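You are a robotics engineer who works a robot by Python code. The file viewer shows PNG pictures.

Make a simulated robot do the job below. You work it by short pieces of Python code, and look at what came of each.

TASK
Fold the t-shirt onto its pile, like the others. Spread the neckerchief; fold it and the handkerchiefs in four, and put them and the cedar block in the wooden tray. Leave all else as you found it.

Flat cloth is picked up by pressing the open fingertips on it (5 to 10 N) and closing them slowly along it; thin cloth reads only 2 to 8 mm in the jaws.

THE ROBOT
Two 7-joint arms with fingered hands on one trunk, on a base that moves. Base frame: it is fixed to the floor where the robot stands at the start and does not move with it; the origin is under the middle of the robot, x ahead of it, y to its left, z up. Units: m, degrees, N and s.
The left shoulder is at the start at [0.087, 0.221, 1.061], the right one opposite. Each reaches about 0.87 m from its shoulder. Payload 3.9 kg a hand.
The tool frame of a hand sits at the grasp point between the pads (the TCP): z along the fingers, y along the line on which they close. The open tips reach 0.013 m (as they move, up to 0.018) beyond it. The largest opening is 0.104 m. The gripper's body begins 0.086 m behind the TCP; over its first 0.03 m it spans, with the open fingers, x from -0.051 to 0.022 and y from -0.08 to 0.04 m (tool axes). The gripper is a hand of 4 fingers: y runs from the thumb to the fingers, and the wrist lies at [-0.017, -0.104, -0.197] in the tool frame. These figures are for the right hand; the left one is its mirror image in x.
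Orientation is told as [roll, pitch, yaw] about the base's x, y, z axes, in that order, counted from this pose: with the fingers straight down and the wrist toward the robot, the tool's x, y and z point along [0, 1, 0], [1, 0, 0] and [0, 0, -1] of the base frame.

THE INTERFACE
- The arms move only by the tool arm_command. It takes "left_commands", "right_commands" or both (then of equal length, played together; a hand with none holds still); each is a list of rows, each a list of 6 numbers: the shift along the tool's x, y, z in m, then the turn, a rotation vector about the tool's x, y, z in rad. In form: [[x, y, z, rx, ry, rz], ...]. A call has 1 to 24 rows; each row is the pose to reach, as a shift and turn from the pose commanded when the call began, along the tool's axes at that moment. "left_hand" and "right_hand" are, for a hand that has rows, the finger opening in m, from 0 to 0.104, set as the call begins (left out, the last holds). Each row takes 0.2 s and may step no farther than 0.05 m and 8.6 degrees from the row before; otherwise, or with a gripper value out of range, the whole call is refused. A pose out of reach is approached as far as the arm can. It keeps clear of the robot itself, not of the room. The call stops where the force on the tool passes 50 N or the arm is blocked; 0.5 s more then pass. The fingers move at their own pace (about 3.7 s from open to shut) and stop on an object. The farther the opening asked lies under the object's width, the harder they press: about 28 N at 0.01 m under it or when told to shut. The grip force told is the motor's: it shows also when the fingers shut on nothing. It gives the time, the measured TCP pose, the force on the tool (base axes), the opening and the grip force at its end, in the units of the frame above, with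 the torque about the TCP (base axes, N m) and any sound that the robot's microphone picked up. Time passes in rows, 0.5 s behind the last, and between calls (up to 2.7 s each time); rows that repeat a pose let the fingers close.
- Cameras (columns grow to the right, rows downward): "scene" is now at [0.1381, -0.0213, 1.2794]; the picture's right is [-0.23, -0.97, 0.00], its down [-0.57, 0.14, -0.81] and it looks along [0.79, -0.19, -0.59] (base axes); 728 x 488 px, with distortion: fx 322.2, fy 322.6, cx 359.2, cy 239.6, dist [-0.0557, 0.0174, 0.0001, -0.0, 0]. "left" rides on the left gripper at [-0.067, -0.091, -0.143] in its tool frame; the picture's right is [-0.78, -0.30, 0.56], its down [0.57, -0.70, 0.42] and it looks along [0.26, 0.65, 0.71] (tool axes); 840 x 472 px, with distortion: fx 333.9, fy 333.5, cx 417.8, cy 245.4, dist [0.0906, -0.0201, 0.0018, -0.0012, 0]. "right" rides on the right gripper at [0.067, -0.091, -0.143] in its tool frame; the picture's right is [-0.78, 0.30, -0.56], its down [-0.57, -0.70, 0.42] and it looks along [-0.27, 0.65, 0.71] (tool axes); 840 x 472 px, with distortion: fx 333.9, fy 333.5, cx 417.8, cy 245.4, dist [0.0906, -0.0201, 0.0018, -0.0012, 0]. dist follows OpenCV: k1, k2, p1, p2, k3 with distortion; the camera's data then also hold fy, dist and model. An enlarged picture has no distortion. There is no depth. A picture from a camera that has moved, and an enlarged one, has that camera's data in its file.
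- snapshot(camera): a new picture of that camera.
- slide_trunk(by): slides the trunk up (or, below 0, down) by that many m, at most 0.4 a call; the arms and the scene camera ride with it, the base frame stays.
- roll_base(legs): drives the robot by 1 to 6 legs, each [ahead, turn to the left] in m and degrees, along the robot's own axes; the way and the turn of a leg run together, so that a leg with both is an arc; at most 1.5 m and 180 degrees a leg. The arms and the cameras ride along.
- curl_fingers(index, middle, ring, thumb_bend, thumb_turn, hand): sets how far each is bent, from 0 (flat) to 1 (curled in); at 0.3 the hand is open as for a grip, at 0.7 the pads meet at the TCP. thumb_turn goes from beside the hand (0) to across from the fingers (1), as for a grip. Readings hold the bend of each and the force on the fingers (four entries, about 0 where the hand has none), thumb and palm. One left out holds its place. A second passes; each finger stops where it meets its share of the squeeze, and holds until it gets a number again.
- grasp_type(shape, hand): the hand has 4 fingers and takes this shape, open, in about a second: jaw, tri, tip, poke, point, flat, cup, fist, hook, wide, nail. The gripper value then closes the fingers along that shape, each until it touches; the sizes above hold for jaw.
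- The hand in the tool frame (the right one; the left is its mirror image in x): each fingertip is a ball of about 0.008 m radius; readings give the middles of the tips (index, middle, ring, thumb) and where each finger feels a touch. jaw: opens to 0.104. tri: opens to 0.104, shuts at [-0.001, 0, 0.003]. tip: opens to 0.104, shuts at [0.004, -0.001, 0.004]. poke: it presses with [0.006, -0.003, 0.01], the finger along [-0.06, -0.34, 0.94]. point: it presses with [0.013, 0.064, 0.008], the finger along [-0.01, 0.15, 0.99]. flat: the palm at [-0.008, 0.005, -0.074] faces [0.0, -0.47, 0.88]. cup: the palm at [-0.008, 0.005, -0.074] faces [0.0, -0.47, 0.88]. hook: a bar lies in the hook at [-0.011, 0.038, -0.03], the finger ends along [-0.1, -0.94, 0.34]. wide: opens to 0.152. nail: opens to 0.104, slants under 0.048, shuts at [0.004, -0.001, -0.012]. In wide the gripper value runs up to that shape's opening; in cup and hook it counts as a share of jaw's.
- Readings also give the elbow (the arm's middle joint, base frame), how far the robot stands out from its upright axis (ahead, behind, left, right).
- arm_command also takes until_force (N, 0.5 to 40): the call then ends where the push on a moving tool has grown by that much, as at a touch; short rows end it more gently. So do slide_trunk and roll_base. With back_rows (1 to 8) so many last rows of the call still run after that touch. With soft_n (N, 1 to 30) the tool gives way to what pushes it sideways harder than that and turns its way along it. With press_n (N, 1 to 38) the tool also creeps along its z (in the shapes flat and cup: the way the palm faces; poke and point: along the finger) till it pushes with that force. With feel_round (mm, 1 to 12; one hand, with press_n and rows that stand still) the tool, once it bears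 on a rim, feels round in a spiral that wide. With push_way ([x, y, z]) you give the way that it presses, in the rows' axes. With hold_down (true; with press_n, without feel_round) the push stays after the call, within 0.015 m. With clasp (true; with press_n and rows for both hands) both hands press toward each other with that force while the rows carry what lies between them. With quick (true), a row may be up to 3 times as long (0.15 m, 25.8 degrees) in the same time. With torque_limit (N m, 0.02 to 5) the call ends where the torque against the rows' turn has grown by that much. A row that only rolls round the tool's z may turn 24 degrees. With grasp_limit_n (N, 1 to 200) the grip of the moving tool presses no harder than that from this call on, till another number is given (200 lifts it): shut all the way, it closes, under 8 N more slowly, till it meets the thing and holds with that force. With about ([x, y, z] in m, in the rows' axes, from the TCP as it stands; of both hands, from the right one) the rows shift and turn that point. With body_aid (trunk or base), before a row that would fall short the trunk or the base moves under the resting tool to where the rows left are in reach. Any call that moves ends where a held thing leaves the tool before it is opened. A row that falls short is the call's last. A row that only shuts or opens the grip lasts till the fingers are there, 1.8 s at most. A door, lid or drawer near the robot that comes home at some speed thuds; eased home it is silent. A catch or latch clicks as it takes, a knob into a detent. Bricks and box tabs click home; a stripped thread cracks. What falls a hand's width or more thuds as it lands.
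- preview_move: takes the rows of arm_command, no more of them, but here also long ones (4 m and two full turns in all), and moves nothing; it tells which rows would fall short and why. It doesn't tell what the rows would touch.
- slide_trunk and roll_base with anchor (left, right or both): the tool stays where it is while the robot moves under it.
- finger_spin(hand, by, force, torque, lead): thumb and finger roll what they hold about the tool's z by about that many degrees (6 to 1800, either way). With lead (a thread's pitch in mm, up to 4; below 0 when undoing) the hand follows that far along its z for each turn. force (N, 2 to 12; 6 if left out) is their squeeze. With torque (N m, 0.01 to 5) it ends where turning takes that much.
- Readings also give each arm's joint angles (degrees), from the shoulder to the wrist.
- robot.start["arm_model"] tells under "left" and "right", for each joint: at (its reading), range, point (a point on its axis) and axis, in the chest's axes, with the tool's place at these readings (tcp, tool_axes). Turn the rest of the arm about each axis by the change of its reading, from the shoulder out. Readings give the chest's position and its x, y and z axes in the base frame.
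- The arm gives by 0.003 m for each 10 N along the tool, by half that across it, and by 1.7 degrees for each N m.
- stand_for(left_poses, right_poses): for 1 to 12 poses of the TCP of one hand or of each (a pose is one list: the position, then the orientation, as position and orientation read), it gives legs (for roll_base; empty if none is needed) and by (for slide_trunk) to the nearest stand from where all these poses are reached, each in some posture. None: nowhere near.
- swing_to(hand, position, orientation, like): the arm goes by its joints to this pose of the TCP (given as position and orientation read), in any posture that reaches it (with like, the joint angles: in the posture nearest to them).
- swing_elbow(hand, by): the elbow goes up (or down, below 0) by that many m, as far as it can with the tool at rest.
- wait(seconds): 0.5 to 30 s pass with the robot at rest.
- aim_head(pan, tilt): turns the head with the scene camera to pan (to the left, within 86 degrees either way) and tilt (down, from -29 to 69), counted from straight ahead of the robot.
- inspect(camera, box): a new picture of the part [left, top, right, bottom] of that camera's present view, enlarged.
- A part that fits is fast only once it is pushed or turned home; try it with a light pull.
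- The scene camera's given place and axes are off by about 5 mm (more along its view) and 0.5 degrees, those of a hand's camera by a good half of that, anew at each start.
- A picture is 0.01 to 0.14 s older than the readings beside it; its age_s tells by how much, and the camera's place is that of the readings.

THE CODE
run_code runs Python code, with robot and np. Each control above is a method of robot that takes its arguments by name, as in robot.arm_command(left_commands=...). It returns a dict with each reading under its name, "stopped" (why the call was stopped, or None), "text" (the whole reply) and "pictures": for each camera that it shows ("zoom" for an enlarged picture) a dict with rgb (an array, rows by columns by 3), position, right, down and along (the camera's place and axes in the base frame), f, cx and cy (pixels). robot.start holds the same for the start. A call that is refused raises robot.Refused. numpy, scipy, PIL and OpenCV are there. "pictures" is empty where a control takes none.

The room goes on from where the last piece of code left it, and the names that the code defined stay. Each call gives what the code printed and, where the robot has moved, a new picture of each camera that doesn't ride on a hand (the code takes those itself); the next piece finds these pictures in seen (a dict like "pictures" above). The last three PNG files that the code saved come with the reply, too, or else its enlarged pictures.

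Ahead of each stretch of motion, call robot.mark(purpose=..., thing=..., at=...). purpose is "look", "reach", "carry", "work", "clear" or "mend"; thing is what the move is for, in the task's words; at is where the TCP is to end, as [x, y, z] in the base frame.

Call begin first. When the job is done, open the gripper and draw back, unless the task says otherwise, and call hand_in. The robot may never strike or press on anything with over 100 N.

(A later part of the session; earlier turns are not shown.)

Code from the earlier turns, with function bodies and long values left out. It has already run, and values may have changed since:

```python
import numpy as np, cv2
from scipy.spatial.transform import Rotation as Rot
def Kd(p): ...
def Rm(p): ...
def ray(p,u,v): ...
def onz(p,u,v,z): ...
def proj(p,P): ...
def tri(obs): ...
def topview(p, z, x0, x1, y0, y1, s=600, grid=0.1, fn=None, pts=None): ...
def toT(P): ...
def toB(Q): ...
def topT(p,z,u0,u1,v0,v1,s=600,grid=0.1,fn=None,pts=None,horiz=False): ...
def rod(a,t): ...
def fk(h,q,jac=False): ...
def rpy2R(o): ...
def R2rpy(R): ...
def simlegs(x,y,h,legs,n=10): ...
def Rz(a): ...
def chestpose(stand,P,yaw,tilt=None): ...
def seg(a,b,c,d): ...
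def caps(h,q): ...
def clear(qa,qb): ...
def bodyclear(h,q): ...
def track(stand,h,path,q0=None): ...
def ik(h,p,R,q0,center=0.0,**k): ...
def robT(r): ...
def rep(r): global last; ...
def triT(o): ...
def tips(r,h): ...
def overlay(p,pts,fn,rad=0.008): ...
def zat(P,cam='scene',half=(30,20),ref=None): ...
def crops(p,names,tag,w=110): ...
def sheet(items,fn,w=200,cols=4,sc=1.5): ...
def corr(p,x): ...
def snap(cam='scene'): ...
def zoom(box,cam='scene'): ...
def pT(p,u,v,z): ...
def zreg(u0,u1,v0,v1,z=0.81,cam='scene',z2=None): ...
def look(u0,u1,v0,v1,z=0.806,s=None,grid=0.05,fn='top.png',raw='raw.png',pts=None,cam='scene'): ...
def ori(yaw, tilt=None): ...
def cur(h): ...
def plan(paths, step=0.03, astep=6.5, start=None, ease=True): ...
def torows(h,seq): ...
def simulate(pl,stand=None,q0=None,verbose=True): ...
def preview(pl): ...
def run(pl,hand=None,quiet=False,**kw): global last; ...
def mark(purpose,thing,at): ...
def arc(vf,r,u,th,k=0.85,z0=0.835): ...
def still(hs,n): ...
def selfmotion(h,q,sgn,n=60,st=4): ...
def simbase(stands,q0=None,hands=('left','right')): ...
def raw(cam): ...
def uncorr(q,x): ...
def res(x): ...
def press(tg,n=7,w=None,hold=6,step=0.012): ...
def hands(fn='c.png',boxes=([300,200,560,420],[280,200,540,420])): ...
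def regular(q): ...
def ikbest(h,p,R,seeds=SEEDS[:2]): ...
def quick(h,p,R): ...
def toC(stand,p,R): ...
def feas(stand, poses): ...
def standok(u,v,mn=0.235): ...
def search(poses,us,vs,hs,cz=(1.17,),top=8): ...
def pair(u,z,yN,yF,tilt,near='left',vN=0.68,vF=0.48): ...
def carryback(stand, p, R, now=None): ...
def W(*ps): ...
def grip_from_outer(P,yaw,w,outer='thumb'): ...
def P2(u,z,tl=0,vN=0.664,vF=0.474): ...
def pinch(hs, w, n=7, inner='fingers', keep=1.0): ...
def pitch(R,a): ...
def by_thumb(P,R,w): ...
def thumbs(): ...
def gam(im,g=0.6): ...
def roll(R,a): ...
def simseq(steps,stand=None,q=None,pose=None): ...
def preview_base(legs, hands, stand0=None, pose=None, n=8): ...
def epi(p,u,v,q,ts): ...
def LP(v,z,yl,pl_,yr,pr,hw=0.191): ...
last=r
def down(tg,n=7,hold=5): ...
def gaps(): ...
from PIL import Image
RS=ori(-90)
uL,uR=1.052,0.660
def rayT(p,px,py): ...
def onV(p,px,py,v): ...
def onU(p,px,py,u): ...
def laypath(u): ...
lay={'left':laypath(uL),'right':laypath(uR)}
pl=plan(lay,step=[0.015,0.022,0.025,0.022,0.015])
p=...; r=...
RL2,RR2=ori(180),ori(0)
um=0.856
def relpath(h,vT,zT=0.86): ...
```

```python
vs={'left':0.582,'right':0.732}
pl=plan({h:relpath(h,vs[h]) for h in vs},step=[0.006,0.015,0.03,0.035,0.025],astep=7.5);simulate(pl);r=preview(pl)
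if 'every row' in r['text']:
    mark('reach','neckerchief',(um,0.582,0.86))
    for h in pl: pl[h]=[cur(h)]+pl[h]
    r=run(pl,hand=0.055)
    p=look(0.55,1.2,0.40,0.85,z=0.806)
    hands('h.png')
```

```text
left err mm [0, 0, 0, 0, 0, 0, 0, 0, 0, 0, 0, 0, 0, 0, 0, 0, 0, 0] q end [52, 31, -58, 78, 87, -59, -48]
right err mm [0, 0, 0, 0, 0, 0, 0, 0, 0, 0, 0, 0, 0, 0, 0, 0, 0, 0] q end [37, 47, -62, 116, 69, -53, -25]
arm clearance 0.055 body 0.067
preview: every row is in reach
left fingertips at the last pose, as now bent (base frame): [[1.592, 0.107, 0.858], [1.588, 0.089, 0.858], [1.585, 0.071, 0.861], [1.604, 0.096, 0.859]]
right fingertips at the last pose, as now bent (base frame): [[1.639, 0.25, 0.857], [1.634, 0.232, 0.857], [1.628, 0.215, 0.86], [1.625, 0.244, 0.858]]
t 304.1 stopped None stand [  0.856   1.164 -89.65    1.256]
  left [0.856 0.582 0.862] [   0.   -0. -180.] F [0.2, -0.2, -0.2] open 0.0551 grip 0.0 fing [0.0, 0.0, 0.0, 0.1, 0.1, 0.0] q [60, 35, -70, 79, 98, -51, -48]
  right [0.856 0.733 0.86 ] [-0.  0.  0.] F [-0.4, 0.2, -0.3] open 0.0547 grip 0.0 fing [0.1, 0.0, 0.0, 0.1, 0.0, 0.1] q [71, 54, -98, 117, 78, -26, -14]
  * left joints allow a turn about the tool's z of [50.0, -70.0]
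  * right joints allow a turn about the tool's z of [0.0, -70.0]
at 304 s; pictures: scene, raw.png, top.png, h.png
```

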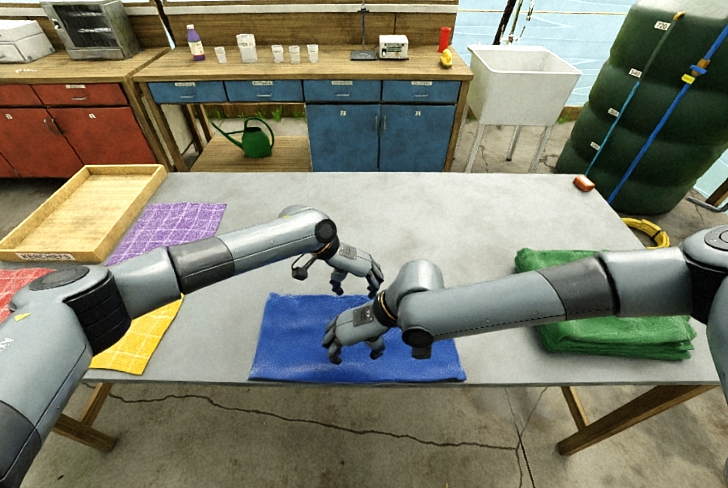

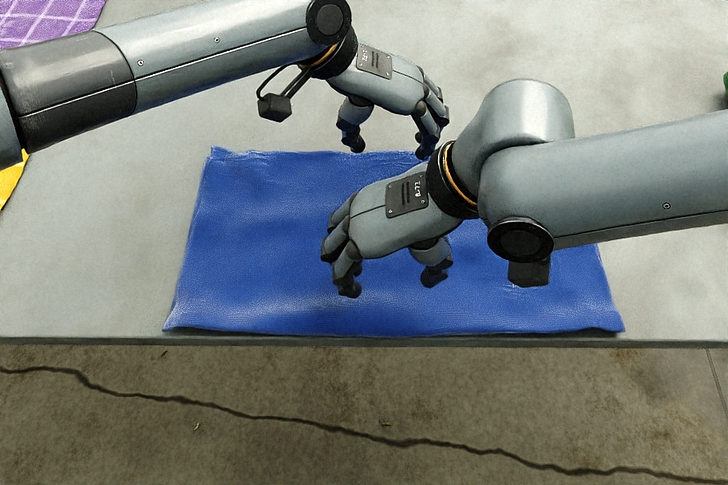

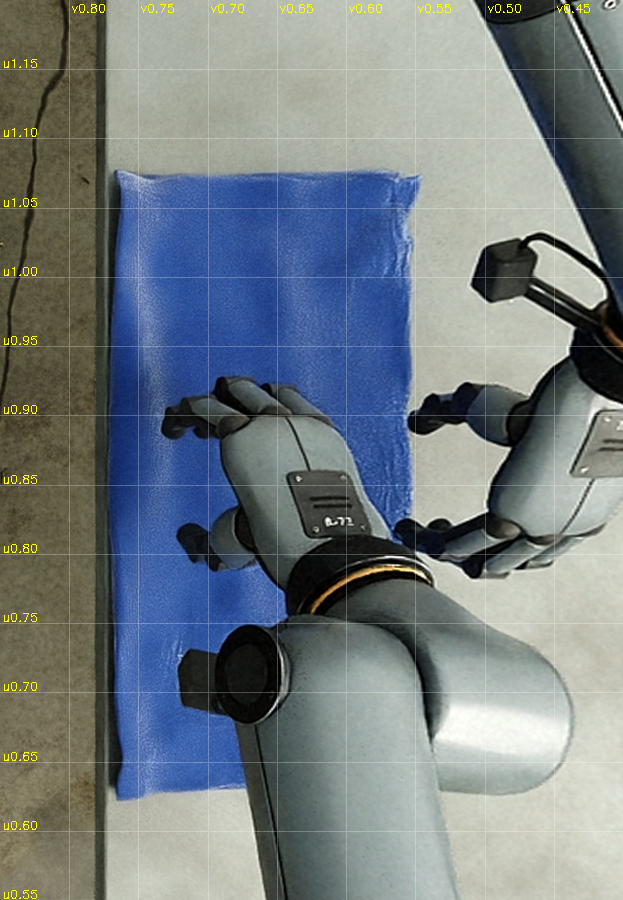

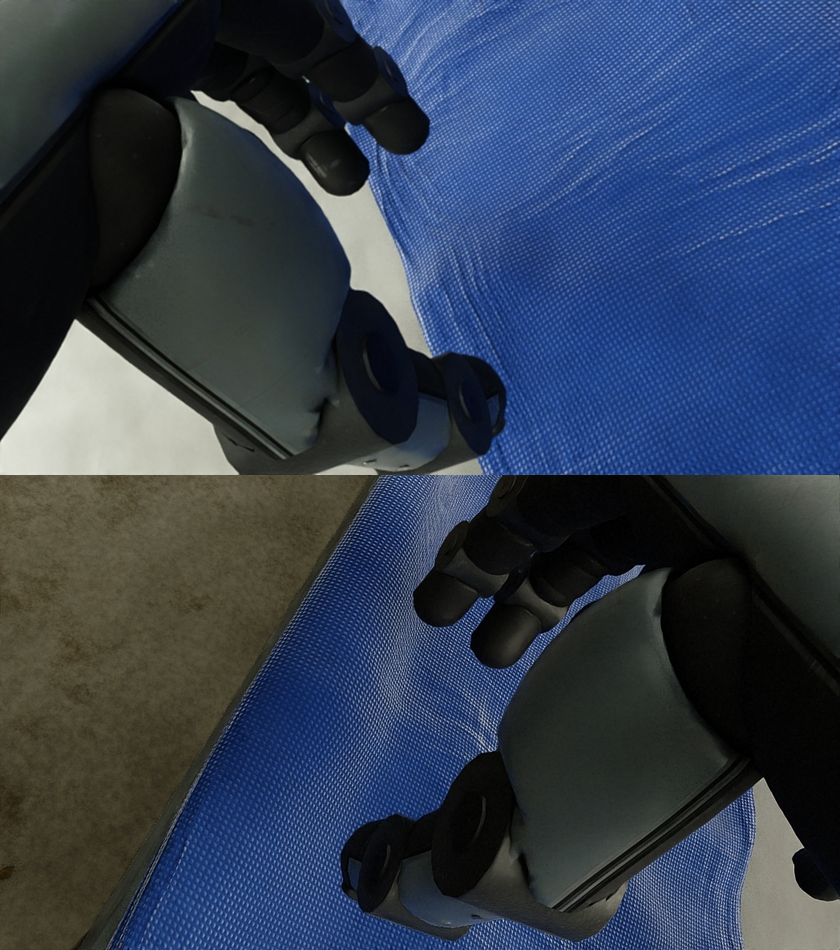

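```python
simseq([('arm',{'left':[((0.851,0.585,0.815),RL2)],'right':[((0.853,0.736,0.815),RR2)]}),('arm',{'left':[((0.851,0.585,1.06),RL2)],'right':[((0.853,0.736,1.06),RR2)]})])
mark('reach','neckerchief',(0.851,0.585,0.818))
ok=down({'left':((0.851,0.585,0.821),RL2),'right':((0.853,0.736,0.819),RR2)})
print(ok)
if ok:
    mark('work','neckerchief',(0.851,0.585,0.818))
    pinch(('left','right'),0.055,inner=None)
hands('h.png')
p=look(0.55,1.2,0.40,0.85,z=0.806)
```

```text
arm stand [  0.86   1.16 -89.65   1.26] err 0.000 clr 0.056 body 0.186 jm 30 q2max [30, 51] [[50, 27, -59, 71, 86, -56, -52], [41, 48, -72, 111, 69, -44, -26]] 
arm stand [  0.86   1.16 -89.65   1.26] err 0.000 clr 0.056 body 0.191 jm 14 q2max [43, 57] [[69, 43, -55, 93, 99, -69, -33], [54, 58, -49, 130, 90, -65, -12]] 
t 306.7 stopped None stand [  0.856   1.164 -89.65    1.256]
  left [0.851 0.584 0.816] [   0.   -0. -180.] F [1.7, -1.8, 7.8] open 0.0551 grip 0.0 fing [0.0, 0.0, 0.0, 0.0, 0.0, 0.1] q [57, 30, -70, 71, 96, -49, -53]
  right [0.854 0.734 0.813] [-0. -0.  0.] F [-1.7, -0.1, 7.1] open 0.0565 grip 0.1 fing [0.0, 0.0, 0.0, 0.0, 0.0, 0.0] q [66, 50, -100, 111, 75, -23, -16]
  * left_mean force [1.41, -1.67, 11.06]
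  * right_mean force [-2.0, -0.53, 10.94]
  * left joints allow a turn about the tool's z of [30.0, -70.0]
  * right joints allow a turn about the tool's z of [0.0, 0.0]
True
t 311.7 stopped None stand [  0.856   1.164 -89.65    1.257]
  left [0.85  0.586 0.816] [   0.    0. -180.] F [0.9, 1.8, 7.3] open 0.0 grip 28.0 fing [0.0, 0.1, 0.0, 0.0, 0.0, 0.0] q [57, 30, -70, 72, 96, -49, -52]
  right [0.854 0.735 0.813] [-0. -0.  0.] F [-1.1, -2.6, 7.1] open 0.0 grip 28.3 fing [0.0, 0.0, 0.0, 0.0, 0.1, 0.0] q [66, 50, -100, 111, 75, -23, -16]
  * left_mean force [0.41, 1.52, 7.21]
  * right_mean force [-0.88, -1.65, 6.82]
  * left joints allow a turn about the tool's z of [30.0, -70.0]
  * right joints allow a turn about the tool's z of [0.0, 0.0]
   gap left 0.0168
   gap right 0.0145
at 312 s; pictures: scene, h.png, raw.png, top.png
```

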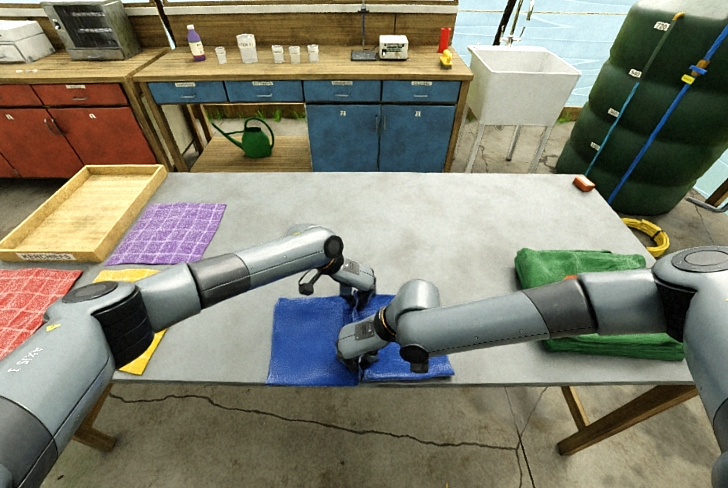

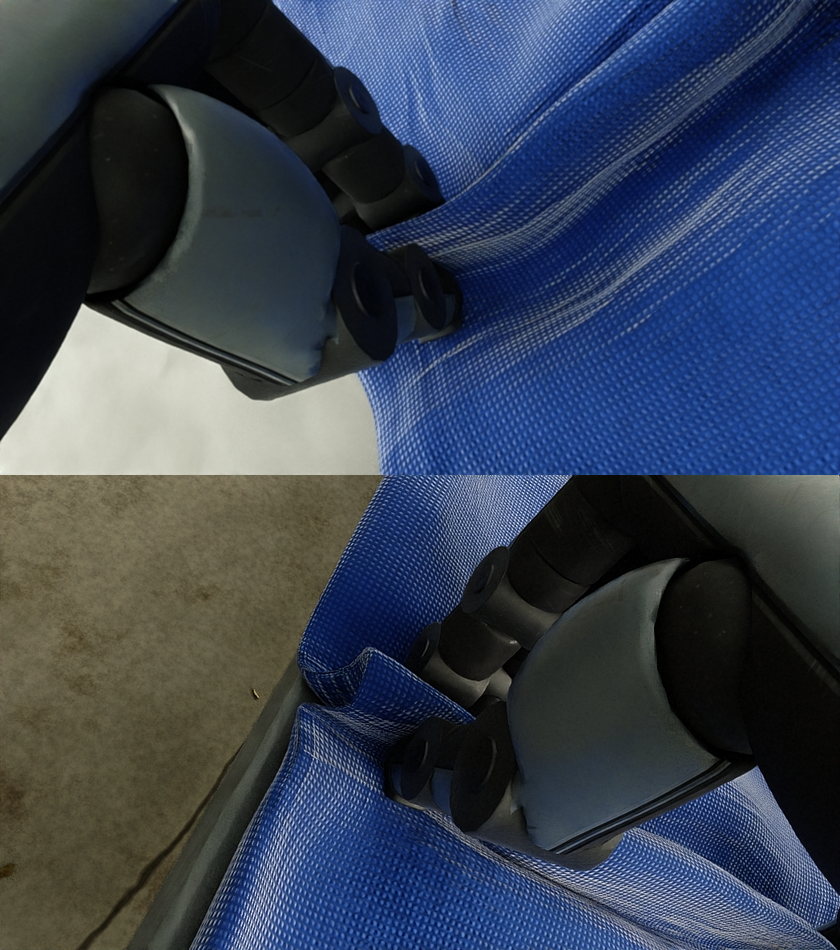

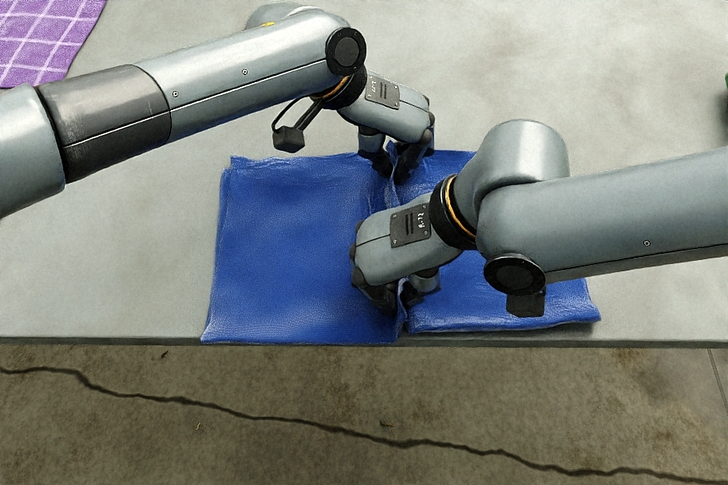

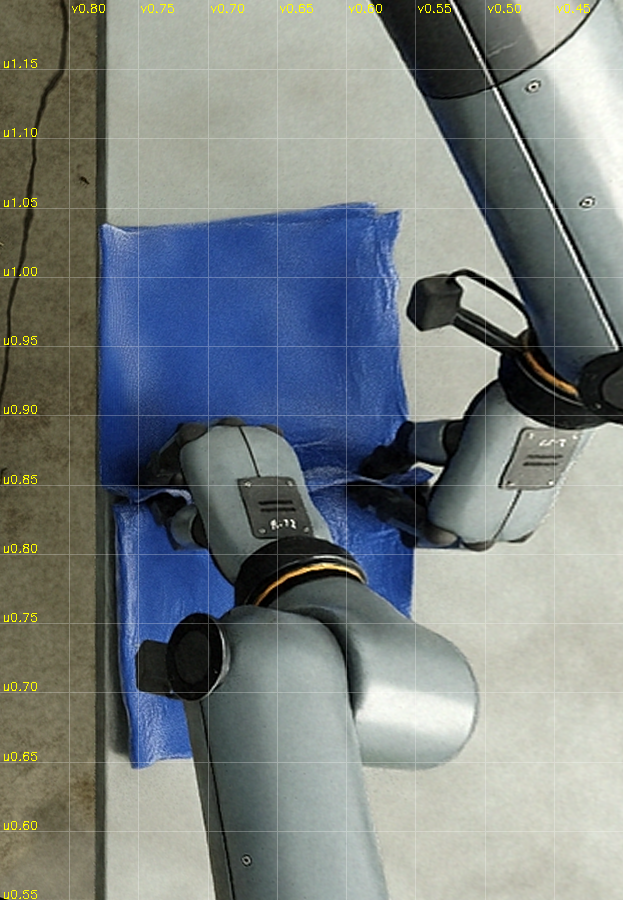

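```python
TL,TR=ori(90),ori(-90)
def lat(h,u,pts,sgn=1):
    # pts: (v,z,lean) lean>0: wrist toward +v*sgn
    R=TL if h=='left' else TR
    return [((u,v,z),Rot.from_rotvec(np.radians([-a*sgn,0,0])).as_matrix()@R) for v,z,a in pts]
pts=[(0.05,1.11,0),(0.05,1.05,0),(0.11,1.0,4),(0.19,0.91,13),(0.26,0.835,22)]
print(lat('left',1.65,pts)[-1][1].round(2))
st0,q0,po0=simseq([('arm',{'left':[((0.851,0.56,1.11),RL2)],'right':[((0.853,0.711,1.11),RR2)]})])
for stand in [(2.24,0.15,180),(2.24,0.3,180),(2.24,0.3,190),(2.22,0.45,200),(2.22,0.45,210),(2.2,0.45,190),(2.2,0.45,180)]:
    s=np.r_[stand,1.256]
    po={h:carryback(st0,*po0[h],now=s) for h in po0}
    print(stand)
    simseq([('arm',{'left':lat('left',1.651,pts[:1]),'right':lat('right',1.801,pts[:1])}),('arm',{'left':lat('left',1.651,pts[1:]),'right':lat('right',1.801,pts[1:])})],stand=s,q=q0,pose=po)
```

```text
[[-1.    0.    0.  ]
 [ 0.    0.93 -0.37]
 [-0.   -0.37 -0.93]]
arm stand [  0.86   1.16 -89.65   1.26] err 0.000 clr 0.054 body 0.203 jm 18 q2max [41, 59] [[76, 41, -54, 84, 104, -73, -35], [64, 60, -49, 125, 100, -66, -14]] 
(2.24, 0.15, 180)
arm stand [  2.24   0.15 180.     1.26] err 0.000 clr 0.055 body 0.217 jm 20 q2max [56, 55] [[69, 57, -50, 93, 111, -76, -42], [76, 45, -60, 119, 92, -62, -2]] 
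arm stand [  2.24   0.15 180.     1.26] err 0.000 clr 0.055 body 0.163 jm 20 q2max [55, 52] [[73, -2, -77, 38, 85, -62, -40], [9, 46, -28, 106, 99, -62, -72]] 
(2.24, 0.3, 180)
arm stand [  2.24   0.3  180.     1.26] err 0.000 clr 0.055 body 0.205 jm 21 q2max [69, 54] [[63, 70, -46, 87, 120, -84, -59], [89, 19, -68, 95, 88, -58, 3]] 
arm stand [  2.24   0.3  180.     1.26] err 0.000 clr 0.055 body 0.161 jm 33 q2max [68, 37] [[62, 28, -73, 72, 80, -65, -37], [23, 37, -49, 105, 85, -47, -54]] 
(2.24, 0.3, 190)
arm stand [  2.24   0.3  190.     1.26] err 0.000 clr 0.055 body 0.221 jm 22 q2max [52, 54] [[74, 53, -53, 75, 117, -86, -62], [83, 33, -67, 106, 84, -59, 10]] 
arm stand [  2.24   0.3  190.     1.26] err 0.000 clr 0.055 body 0.169 jm 25 q2max [51, 46] [[69, 9, -76, 53, 84, -65, -47], [11, 44, -39, 113, 83, -44, -53]] 
(2.22, 0.45, 200)
arm stand [  2.22   0.45 200.     1.26] err 0.000 clr 0.017 body 0.205 jm 14 q2max [44, 54] [[85, 37, -57, 37, 116, -101, -87], [90, 19, -70, 85, 81, -57, 16]] 
arm stand [  2.22   0.45 200.     1.26] err 0.000 clr 0.025 body 0.160 jm 17 q2max [37, 44] [[68, 15, -75, 55, 86, -68, -61], [24, 44, -62, 111, 53, -24, -14]] 
(2.22, 0.45, 210)
arm stand [  2.22   0.45 210.     1.26] err 0.028 clr 0.005 body 0.202 jm 12 q2max [38, 55] [[90, 16, -36, 21, 92, -103, -93], [84, 34, -69, 97, 76, -58, 23]] 
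arm stand [  2.22   0.45 210.     1.26] err 0.027 clr 0.011 body 0.144 jm 11 q2max [14, 57] [[76, -12, -74, 22, 91, -69, -77], [20, 58, -65, 115, 31, -12, 13]] 
(2.2, 0.45, 190)
arm stand [  2.2    0.45 190.     1.26] err 0.000 clr 0.046 body 0.184 jm 21 q2max [65, 54] [[72, 66, -55, 68, 124, -94, -78], [98, 6, -73, 76, 88, -53, 11]] 
arm stand [  2.2    0.45 190.     1.26] err 0.000 clr 0.052 body 0.141 jm 24 q2max [64, 33] [[60, 37, -73, 81, 83, -66, -49], [30, 34, -67, 106, 56, -28, -19]] 
(2.2, 0.45, 180)
arm stand [  2.2    0.45 180.     1.26] err 0.000 clr 0.050 body 0.143 jm 14 q2max [82, 54] [[57, 82, -43, 78, 127, -92, -77], [107, -9, -73, 60, 100, -51, 0]] 
arm stand [  2.2    0.45 180.     1.26] err 0.000 clr 0.055 body 0.137 jm 13 q2max [80, 23] [[52, 53, -69, 93, 82, -63, -44], [38, 24, -72, 99, 65, -29, -26]]
at 312 s; pictures: none, as the robot has not moved
```

```python
pl=plan({'left':[((0.851,0.584,0.87),RL2),((0.851,0.56,1.11),RL2)],'right':[((0.853,0.735,0.867),RR2),((0.852,0.711,1.11),RR2)]},step=[0.014,0.026]);simulate(pl);r=preview(pl)
if 'every row' in r['text']:
    mark('work','neckerchief',(0.851,0.56,1.11))
    r=run(pl);gaps()
    hands('h.png')
    p=zreg(0.6,1.1,0.50,0.80,0.8,'scene',1.12);Image.fromarray(p['rgb']).save('raw.png')
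```

```text
left err mm [0, 0, 0, 0, 0, 0, 0, 0, 0, 0, 0, 0, 0, 0] q end [76, 41, -54, 84, 104, -73, -35]
right err mm [0, 0, 0, 0, 0, 0, 0, 0, 0, 0, 0, 0, 0, 0] q end [64, 60, -49, 125, 100, -66, -14]
arm clearance 0.054 body 0.19
preview: every row is in reach
left fingertips at the last pose, as now bent (base frame): [[1.581, 0.086, 1.103], [1.574, 0.07, 1.103], [1.573, 0.051, 1.106], [1.593, 0.074, 1.104]]
right fingertips at the last pose, as now bent (base frame): [[1.63, 0.228, 1.103], [1.626, 0.211, 1.103], [1.619, 0.193, 1.106], [1.614, 0.225, 1.104]]
t 315.0 stopped None stand [  0.856   1.164 -89.65    1.256]
  left [0.852 0.559 1.107] [  0.   0. 180.] F [0.5, 1.1, -0.6] open 0.0 grip 28.3 fing [0.1, 0.1, 0.0, 0.0, 0.0, 0.0] q [78, 43, -57, 84, 107, -71, -36]
  right [0.852 0.709 1.107] [ 1.  0. -0.] F [-0.5, -1.2, -0.2] open 0.0 grip 27.8 fing [0.1, 0.0, 0.1, 0.0, 0.0, 0.1] q [90, 68, -76, 124, 114, -49, -20]
  * left joints allow a turn about the tool's z of [60.0, -70.0]
  * right joints allow a turn about the tool's z of [180.0, -80.0]
   gap left 0.0148 28.3
   gap right 0.0142 27.8
at 317 s; pictures: scene, h.png, raw.png
```

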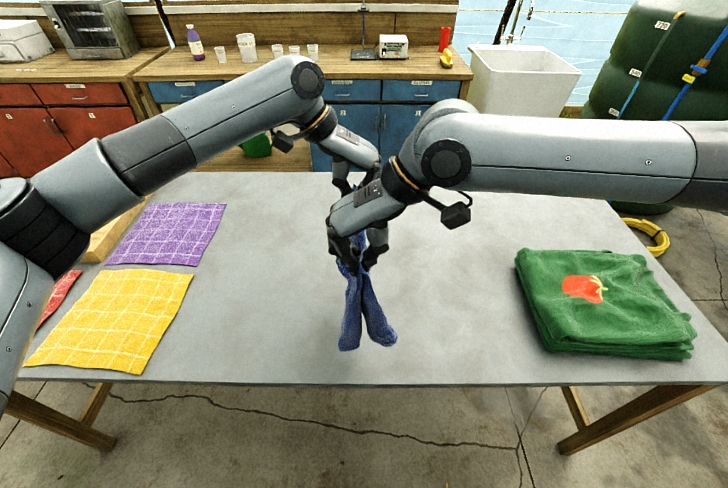

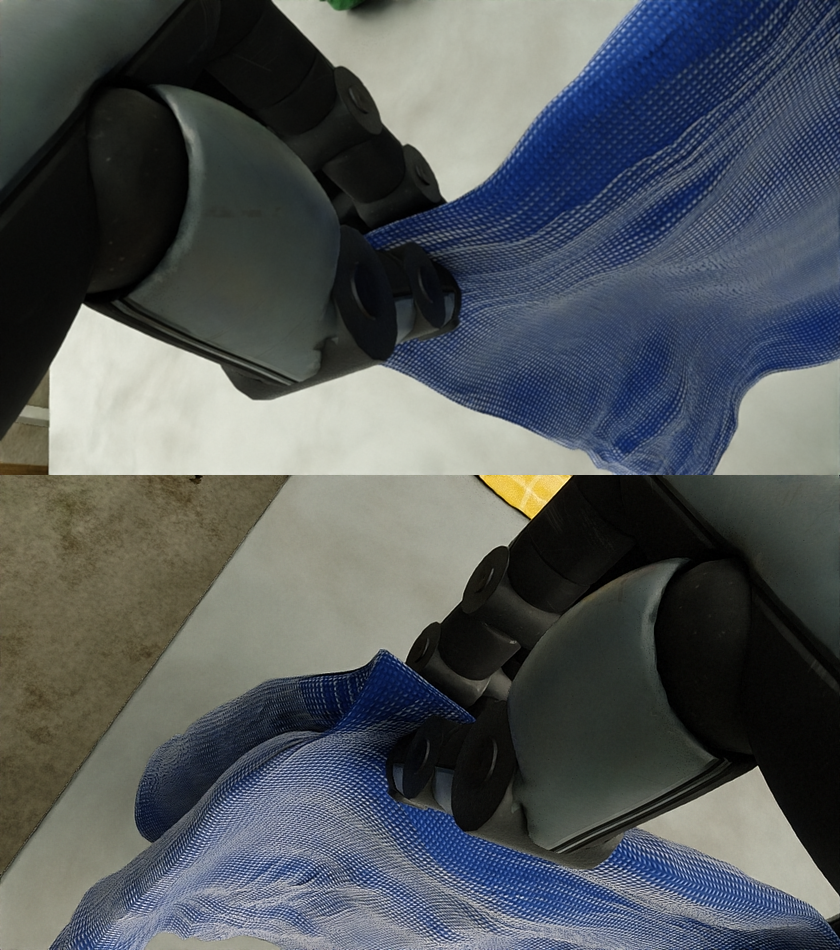

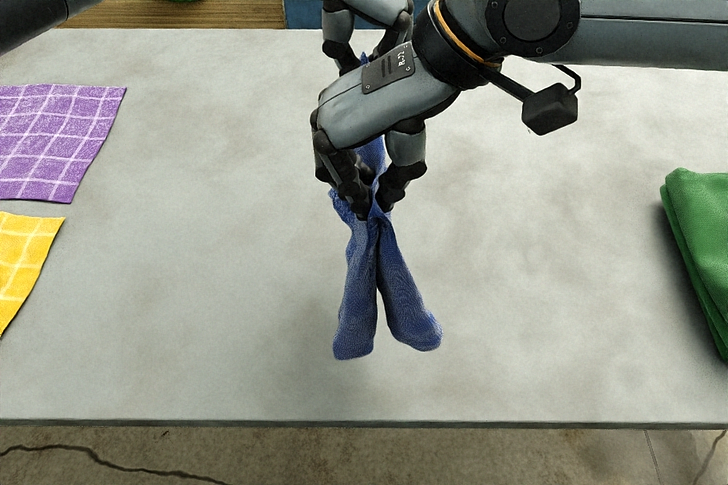

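```python
print([ (k,v) for k,v in last.items() if 'stand' in k or 'out' in k or 'elbow' in k])
p=zreg(0.7,1.0,0.55,0.80,0.8,'scene',1.12);Image.fromarray(p['rgb']).save('raw.png')
s=robT(last)
R_=0.365
legs=[[0,89.65],[1.42,0],[np.radians(170)*R_,-170]]
P_=simlegs(*s[:3],legs,n=6);print(np.round(P_[-1],3))
print(toT(np.array(last['left_elbow'])),toT(np.array(last['right_elbow'])))
```

```text
[('left_elbow', [1.972, 0.2199, 1.2611]), ('right_elbow', [1.279, 0.489, 1.3421]), ("left joints allow a turn about the tool's z of", [60.0, -70.0]), ("right joints allow a turn about the tool's z of", [180.0, -80.0]), ('stands out', [0.67, 0.24, 0.4, 0.48])]
[   2.34     0.432 -170.   ]
[1.1846911 0.8061423 1.2611   ] [0.44364283 0.8653982  1.3421    ]
at 317 s; pictures: raw.png
```

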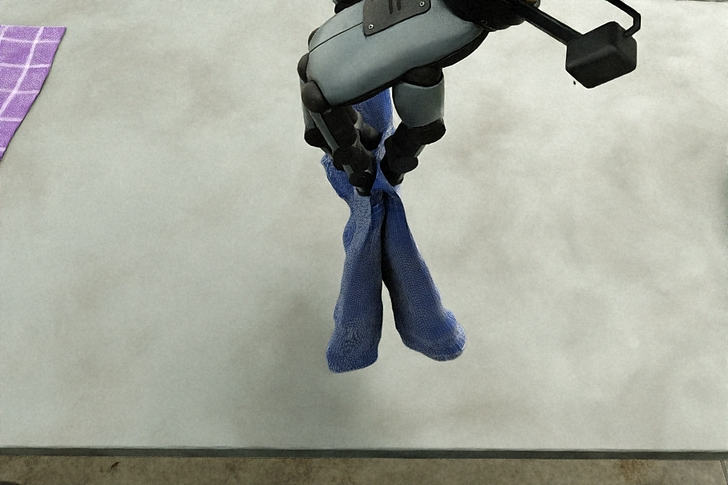

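```python
mark('carry','neckerchief',(1.77,0.33,1.107))
r=robot.roll_base(legs=legs);rep(r);last=r;gaps()
print(r['text'][:300])
```

```text
t 335.7 stopped stopped in leg 3: the robot was blocked (the scanner: something stands in the base's way); the commanded pose is now the measured one stand [  2.62    0.911 -73.15    1.256]
  left [2.794 0.331 1.107] [   0.    0. -163.] F [0.1, 0.9, -0.4] open 0.0 grip 28.7 fing [0.0, 0.0, 0.1, 0.1, 0.1, 0.0] q [77, 43, -57, 85, 106, -71, -36]
  right [2.751 0.474 1.106] [ 1.  0. 17.] F [-0.4, -1.4, -0.3] open 0.0 grip 27.7 fing [0.0, 0.1, 0.0, 0.1, 0.1, 0.1] q [89, 68, -76, 124, 114, -49, -20]
  * stops so far 1
  * stopped in leg 3 the robot was blocked (the scanner: something stands in the base's way); the commanded pose is now the measured one
   gap left 0.0142 28.7
   gap right 0.014 27.7
clock: 335.7
left_position: [3.3778, -0.6963, 1.1068]
left_orientation: [0.0, 0.2, -179.9]
left_wrist_force: [0.1, 0.9, -0.4]
left_ft_torque: [0.02, 0.04, 0.02]
left_opening: 0.0
left_grasp_force: 28.7
left_shape: jaw
left_bend: [0.7, 0.7, 0.72, 0.69, 1.0]
left_finger forces: [0.0, 0.0, 0.1, 0.1, 0.
at 336 s; pictures: scene
```

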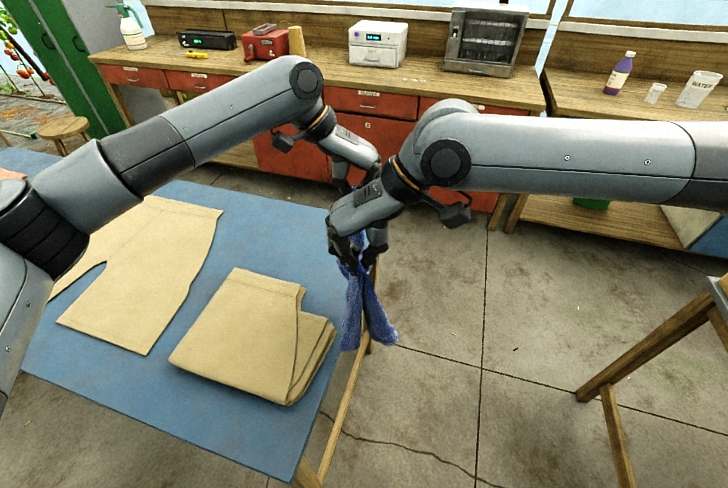

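```python
print(r['text'][-900:])
p=snap('scene')
for nm,(x,y),z in [('blue corner near',(290,484),0.8),('blue edge',(22,372),0.8),('blue far corner',(380,228),0.8),('blue far edge',(180,180),0.8),('blue leg far foot',(368,352),0.0),('grey leg foot',(582,398),0.0),('grey corner',(712,279),0.8),('stretcher',(320,480),0.2),('stretcher',(362,350),0.2),('grey str',(622,485),0.2)]:
    print(nm,np.round(pT(p,x,y,z),3), np.round(pT(p,x,y,z-0.1 if z>0.5 else z),3))
Image.fromarray(p['rgb']).resize((1456,976),Image.LANCZOS).save('raw.png')
```

```text
0.6, 0.0, -0.1]
right_wrist_force: [-0.4, -1.4, -0.3]
right_ft_torque: [0.06, -0.08, 0.03]
right_opening: 0.0
right_grasp_force: 27.7
right_shape: jaw
right_bend: [0.7, 0.71, 0.72, 0.68, 1.0]
right_finger forces: [0.0, 0.1, 0.0, 0.1, 0.1, 0.1]
right_fingertips: [[0.0072, 0.0025, 0.0039], [-0.0105, 0.0029, 0.0039], [-0.0292, 0.001, 0.0006], [-0.0027, -0.0113, 0.0034]]
right_joint angles: [89.3, 68.0, -76.1, 124.4, 114.2, -49.4, -19.6]
right_elbow: [2.969, -0.392, 1.341]
trunk travel left (down, up): [-0.709, 0.231]
robot x, y, heading: [3.3769, -0.0911, -89.8]
stands out: [0.67, 0.24, 0.4, 0.48]
chest position: [3.3788, -0.0929, 1.2562]
chest axes: [[0.0096, -1.0, -0.0002], [1.0, 0.0096, 0.0], [0.0, -0.0002, 1.0]]
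head pan, tilt: [0.0, 45.0]
stops so far: 1
stopped in leg 3: the robot was blocked (the scanner: something stands in the base's way); the commanded pose is now the measured one
blue corner near [2.789 0.73  0.8  ] [2.81  0.724 0.7  ]
blue edge [3.429 0.732 0.8  ] [3.544 0.726 0.7  ]
blue far corner [2.803 0.066 0.8  ] [ 2.826 -0.039  0.7  ]
blue far edge [3.575 0.03  0.8  ] [ 3.711 -0.08   0.7  ]
blue leg far foot [2.819 0.089 0.   ] [2.819 0.089 0.   ]
grey leg foot [1.85  0.027 0.   ] [1.85  0.027 0.   ]
grey corner [ 1.883 -0.006  0.8  ] [ 1.769 -0.121  0.7  ]
stretcher [2.823 0.653 0.2  ] [2.823 0.653 0.2  ]
stretcher [2.823 0.18  0.2  ] [2.823 0.18  0.2  ]
grey str [1.877 0.386 0.2  ] [1.877 0.386 0.2  ]
at 336 s; pictures: raw.png
```

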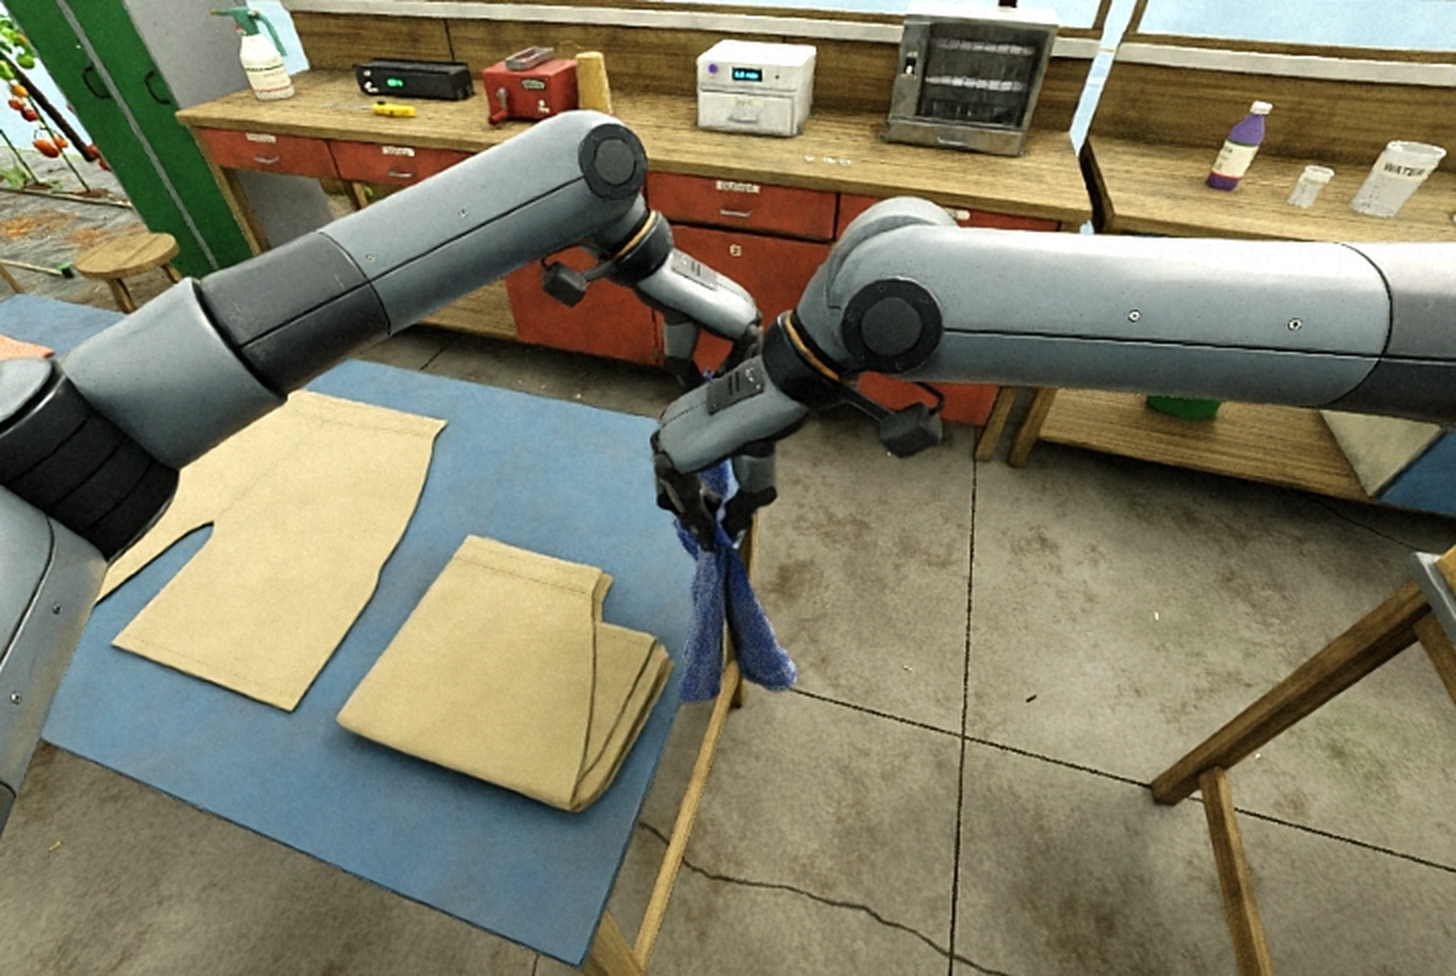

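```python
OBS=[(2.83,0.69),(2.83,0.09),(1.85,0.03),(1.85,0.745)]+[(1.85,v) for v in np.arange(0.03,0.75,0.04)]+[(2.83,v) for v in np.arange(0.09,0.69,0.04)]
def baseclear(x,obs=OBS):
    o=np.array(obs)-np.array(x[:2]);a=np.radians(x[2]);c,s=np.cos(a),np.sin(a)
    l=np.abs(np.c_[o[:,0]*c+o[:,1]*s,-o[:,0]*s+o[:,1]*c])-np.array([0.24-0.06,0.215-0.06])
    return (np.linalg.norm(np.maximum(l,0),axis=1)-0.06-0.02).min()
s=robT(last);print(s,baseclear(s))
from scipy.optimize import least_squares
def mk(x): return [[-0.11,-8],[0.04,x[0]],[x[1],0],[0.26,-170-s[2]+8-x[0]]]
res=least_squares(lambda x:(np.array(simlegs(*s[:3],mk(x),n=6)[-1][:2])-[2.23,0.42]),[-35,0.4],x_scale=[10,0.1])
legs=mk(res.x);print(np.round(legs,3))
P_=simlegs(*s[:3],legs,n=6)
for x in P_: print(np.round(x,3),round(baseclear(x),3))
```

```text
[  2.61979685   0.91071997 -73.15         1.2562    ] 0.012174755710140445
[[ -0.11   -8.   ]
 [  0.04  -31.291]
 [  0.435   0.   ]
 [  0.26  -57.559]]
[  2.62    0.911 -73.15 ] 0.012
[  2.615   0.928 -74.483] 0.027
[  2.61    0.946 -75.817] 0.042
[  2.606   0.964 -77.15 ] 0.057
[  2.602   0.982 -78.483] 0.072
[  2.598   1.    -79.817] 0.087
[  2.595   1.018 -81.15 ] 0.102
[  2.596   1.011 -86.365] 0.086
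[  2.596   1.005 -91.58 ] 0.075
[  2.596   0.998 -96.795] 0.07
[   2.595    0.991 -102.01 ] 0.073
[   2.593    0.985 -107.225] 0.082
[   2.591    0.979 -112.441] 0.096
[   2.563    0.912 -112.441] 0.096
[   2.535    0.845 -112.441] 0.096
[   2.508    0.777 -112.441] 0.096
[   2.48     0.71  -112.441] 0.096
[   2.452    0.643 -112.441] 0.097
[   2.424    0.576 -112.441] 0.114
[   2.405    0.538 -122.034] 0.118
[   2.379    0.503 -131.627] 0.136
[   2.347    0.473 -141.22 ] 0.166
[   2.311    0.449 -150.814] 0.149
[   2.272    0.431 -160.407] 0.12
[   2.23    0.42 -170.  ] 0.096
at 336 s; pictures: none, as the robot has not moved
```

```python
def mk(x): return [[-0.13,-22],[0.03,x[0]],[x[1],0],[0.22,-170-s[2]+22-x[0]]]
res=least_squares(lambda x:(np.array(simlegs(*s[:3],mk(x),n=6)[-1][:2])-[2.23,0.42]),[-20,0.4],x_scale=[10,0.1])
legs=[[float(a),float(b)] for a,b in mk(res.x)];print(np.round(legs,3))
P_=simlegs(*s[:3],legs,n=6)
cl=[round(baseclear(x),3) for x in P_];print(cl)
if min(cl[7:])>0.07:
    mark('mend','neckerchief',(1.72,0.33,1.107))
    r=robot.roll_base(legs=legs);rep(r);last=r;gaps()
```

```text
[[ -0.13  -22.   ]
 [  0.03  -18.641]
 [  0.503   0.   ]
 [  0.22  -56.209]]
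[np.float64(0.012), np.float64(0.024), np.float64(0.037), np.float64(0.051), np.float64(0.066), np.float64(0.082), np.float64(0.098), np.float64(0.093), np.float64(0.091), np.float64(0.091), np.float64(0.094), np.float64(0.099), np.float64(0.107), np.float64(0.105), np.float64(0.105), np.float64(0.105), np.float64(0.105), np.float64(0.109), np.float64(0.139), np.float64(0.143), np.float64(0.158), np.float64(0.162), np.float64(0.137), np.float64(0.114), np.float64(0.096)]
t 344.1 stopped None stand [  2.24    0.416 190.35    1.256]
  left [1.639 0.315 1.106] [  0.   0. 100.] F [1.3, -0.2, -0.2] open 0.0 grip 28.1 fing [0.1, 0.1, 0.1, 0.0, 0.0, 0.1] q [77, 43, -57, 85, 106, -71, -36]
  right [1.786 0.34  1.106] [  1.   0. -80.] F [-1.4, 0.3, -0.2] open 0.0 grip 28.1 fing [0.1, 0.2, 0.1, 0.0, 0.0, 0.1] q [89, 68, -76, 124, 114, -50, -20]
  * stops so far 1
   gap left 0.0136 28.1
   gap right 0.0134 28.1
at 344 s; pictures: scene
```

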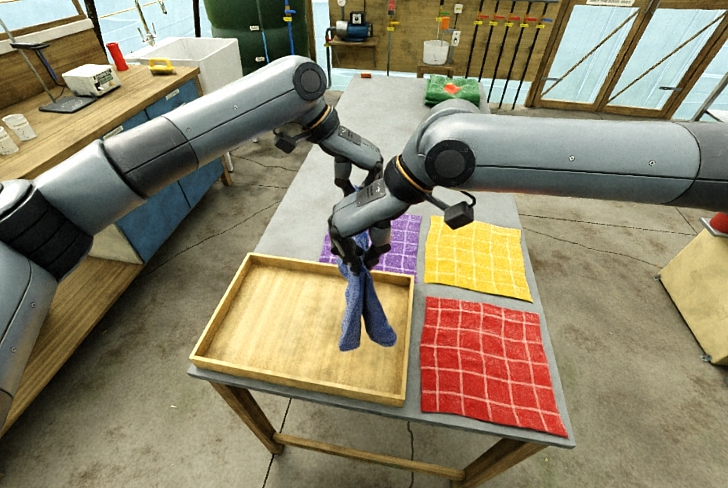

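```python
p=zreg(1.55,1.92,-0.03,0.48,0.82,'scene');Image.fromarray(p['rgb']).resize((1456,970),Image.LANCZOS).save('raw.png')
topT(p,0.845,1.5,1.95,-0.05,0.5,s=1500,grid=0.05,fn='top.png')
hands('h.png')
```

```text
at 346 s; pictures: raw.png, top.png, h.png
```

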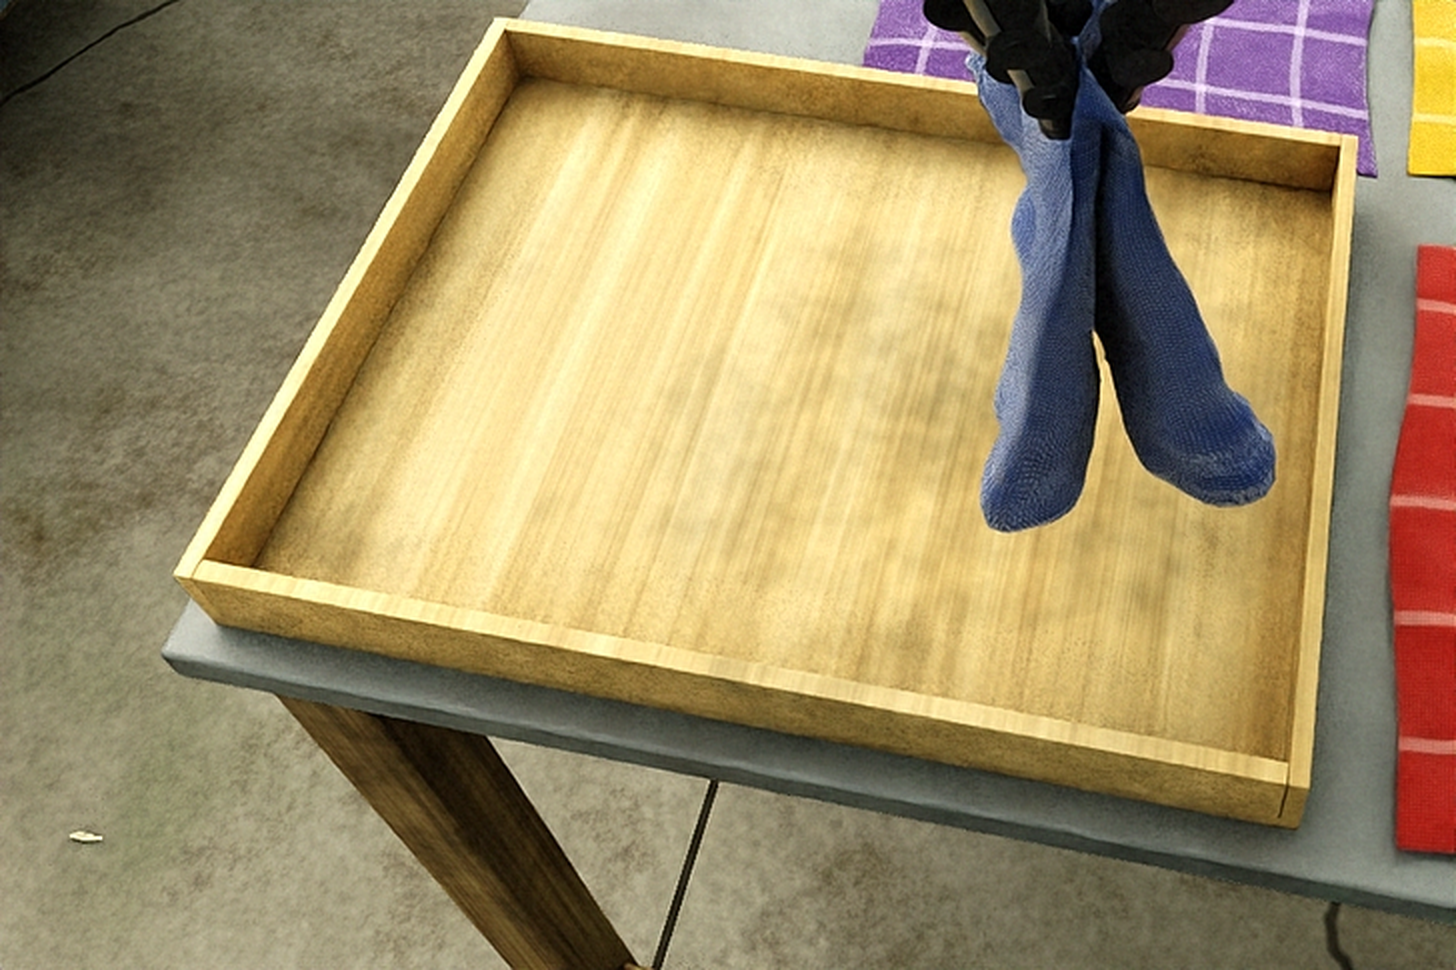

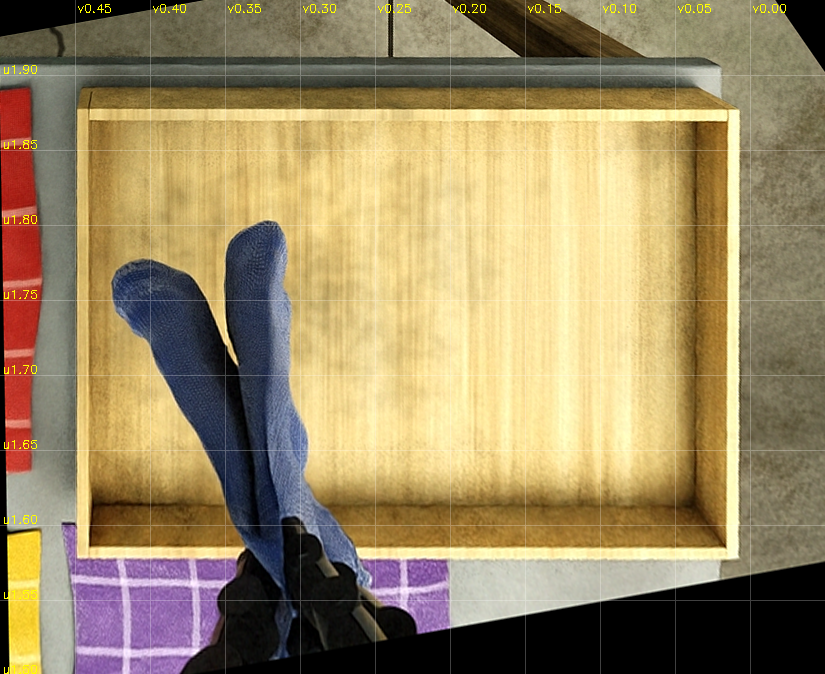

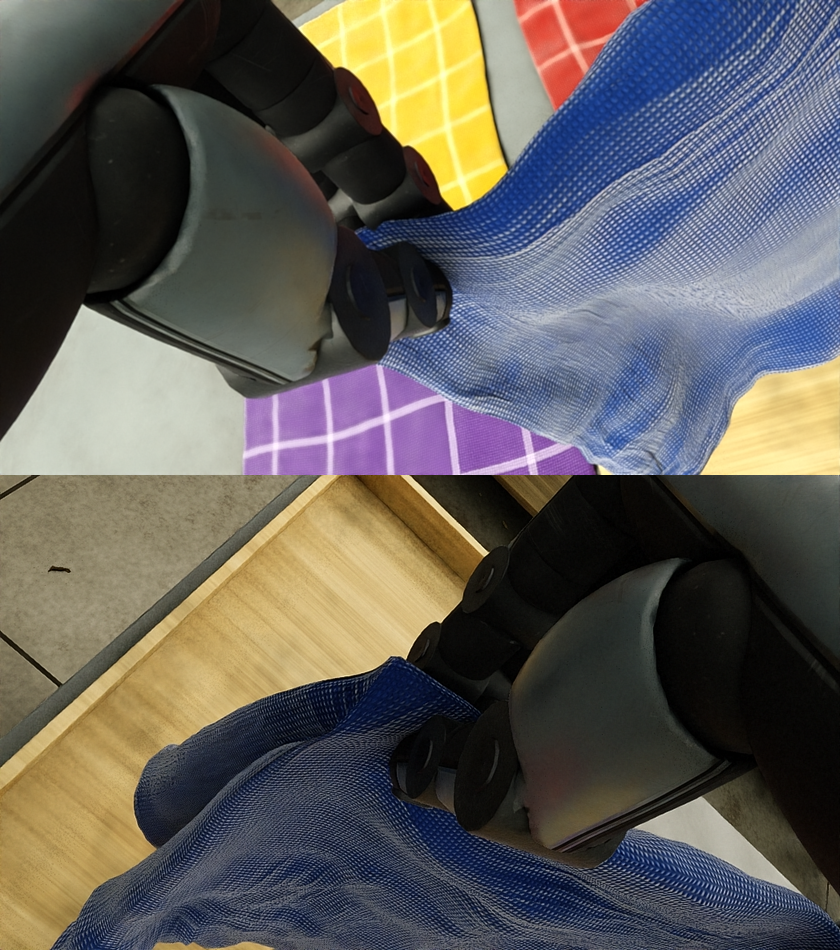

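```python
pts=[(0.312,1.065,0),(0.298,1.034,0),(0.243,0.998,4),(0.165,0.917,11),(0.112,0.858,16),(0.086,0.833,18)]
paths={'left':lat('left',1.652,pts,-1),'right':lat('right',1.802,pts,-1)}
pl=plan(paths,step=[0.02,0.015,0.022,0.025,0.022,0.014],astep=5);Q,E,c,b=simulate(pl);r=preview(pl)
```

```text
left err mm [0, 0, 0, 0, 0, 0, 0, 0, 0, 0, 0, 0, 0, 0, 0, 3, 13, 21, 28] q end [57, 25, -20, 21, 91, -91, -110]
right err mm [0, 0, 0, 0, 0, 0, 0, 0, 0, 0, 0, 0, 0, 0, 0, 0, 0, 0, 0] q end [75, -12, -86, 45, 80, -53, -8]
arm clearance 0.022 body 0.141
preview: left hand would fall short: row 17, 18, 19 (row 17: the arm is stretched; short by 0.014 m and 1.0 degrees; the last pose is in reach with the trunk moved by -0.1 m; with body_aid the robot looks for a place from which the rows are in reach)
left fingertips at the last pose, as now bent (base frame): [[2.221, -0.603, 0.83], [2.205, -0.594, 0.831], [2.186, -0.594, 0.833], [2.208, -0.611, 0.828]]
right fingertips at the last pose, as now bent (base frame): [[2.364, -0.65, 0.829], [2.346, -0.646, 0.829], [2.329, -0.639, 0.832], [2.359, -0.636, 0.834]]
at 346 s; pictures: scene
```

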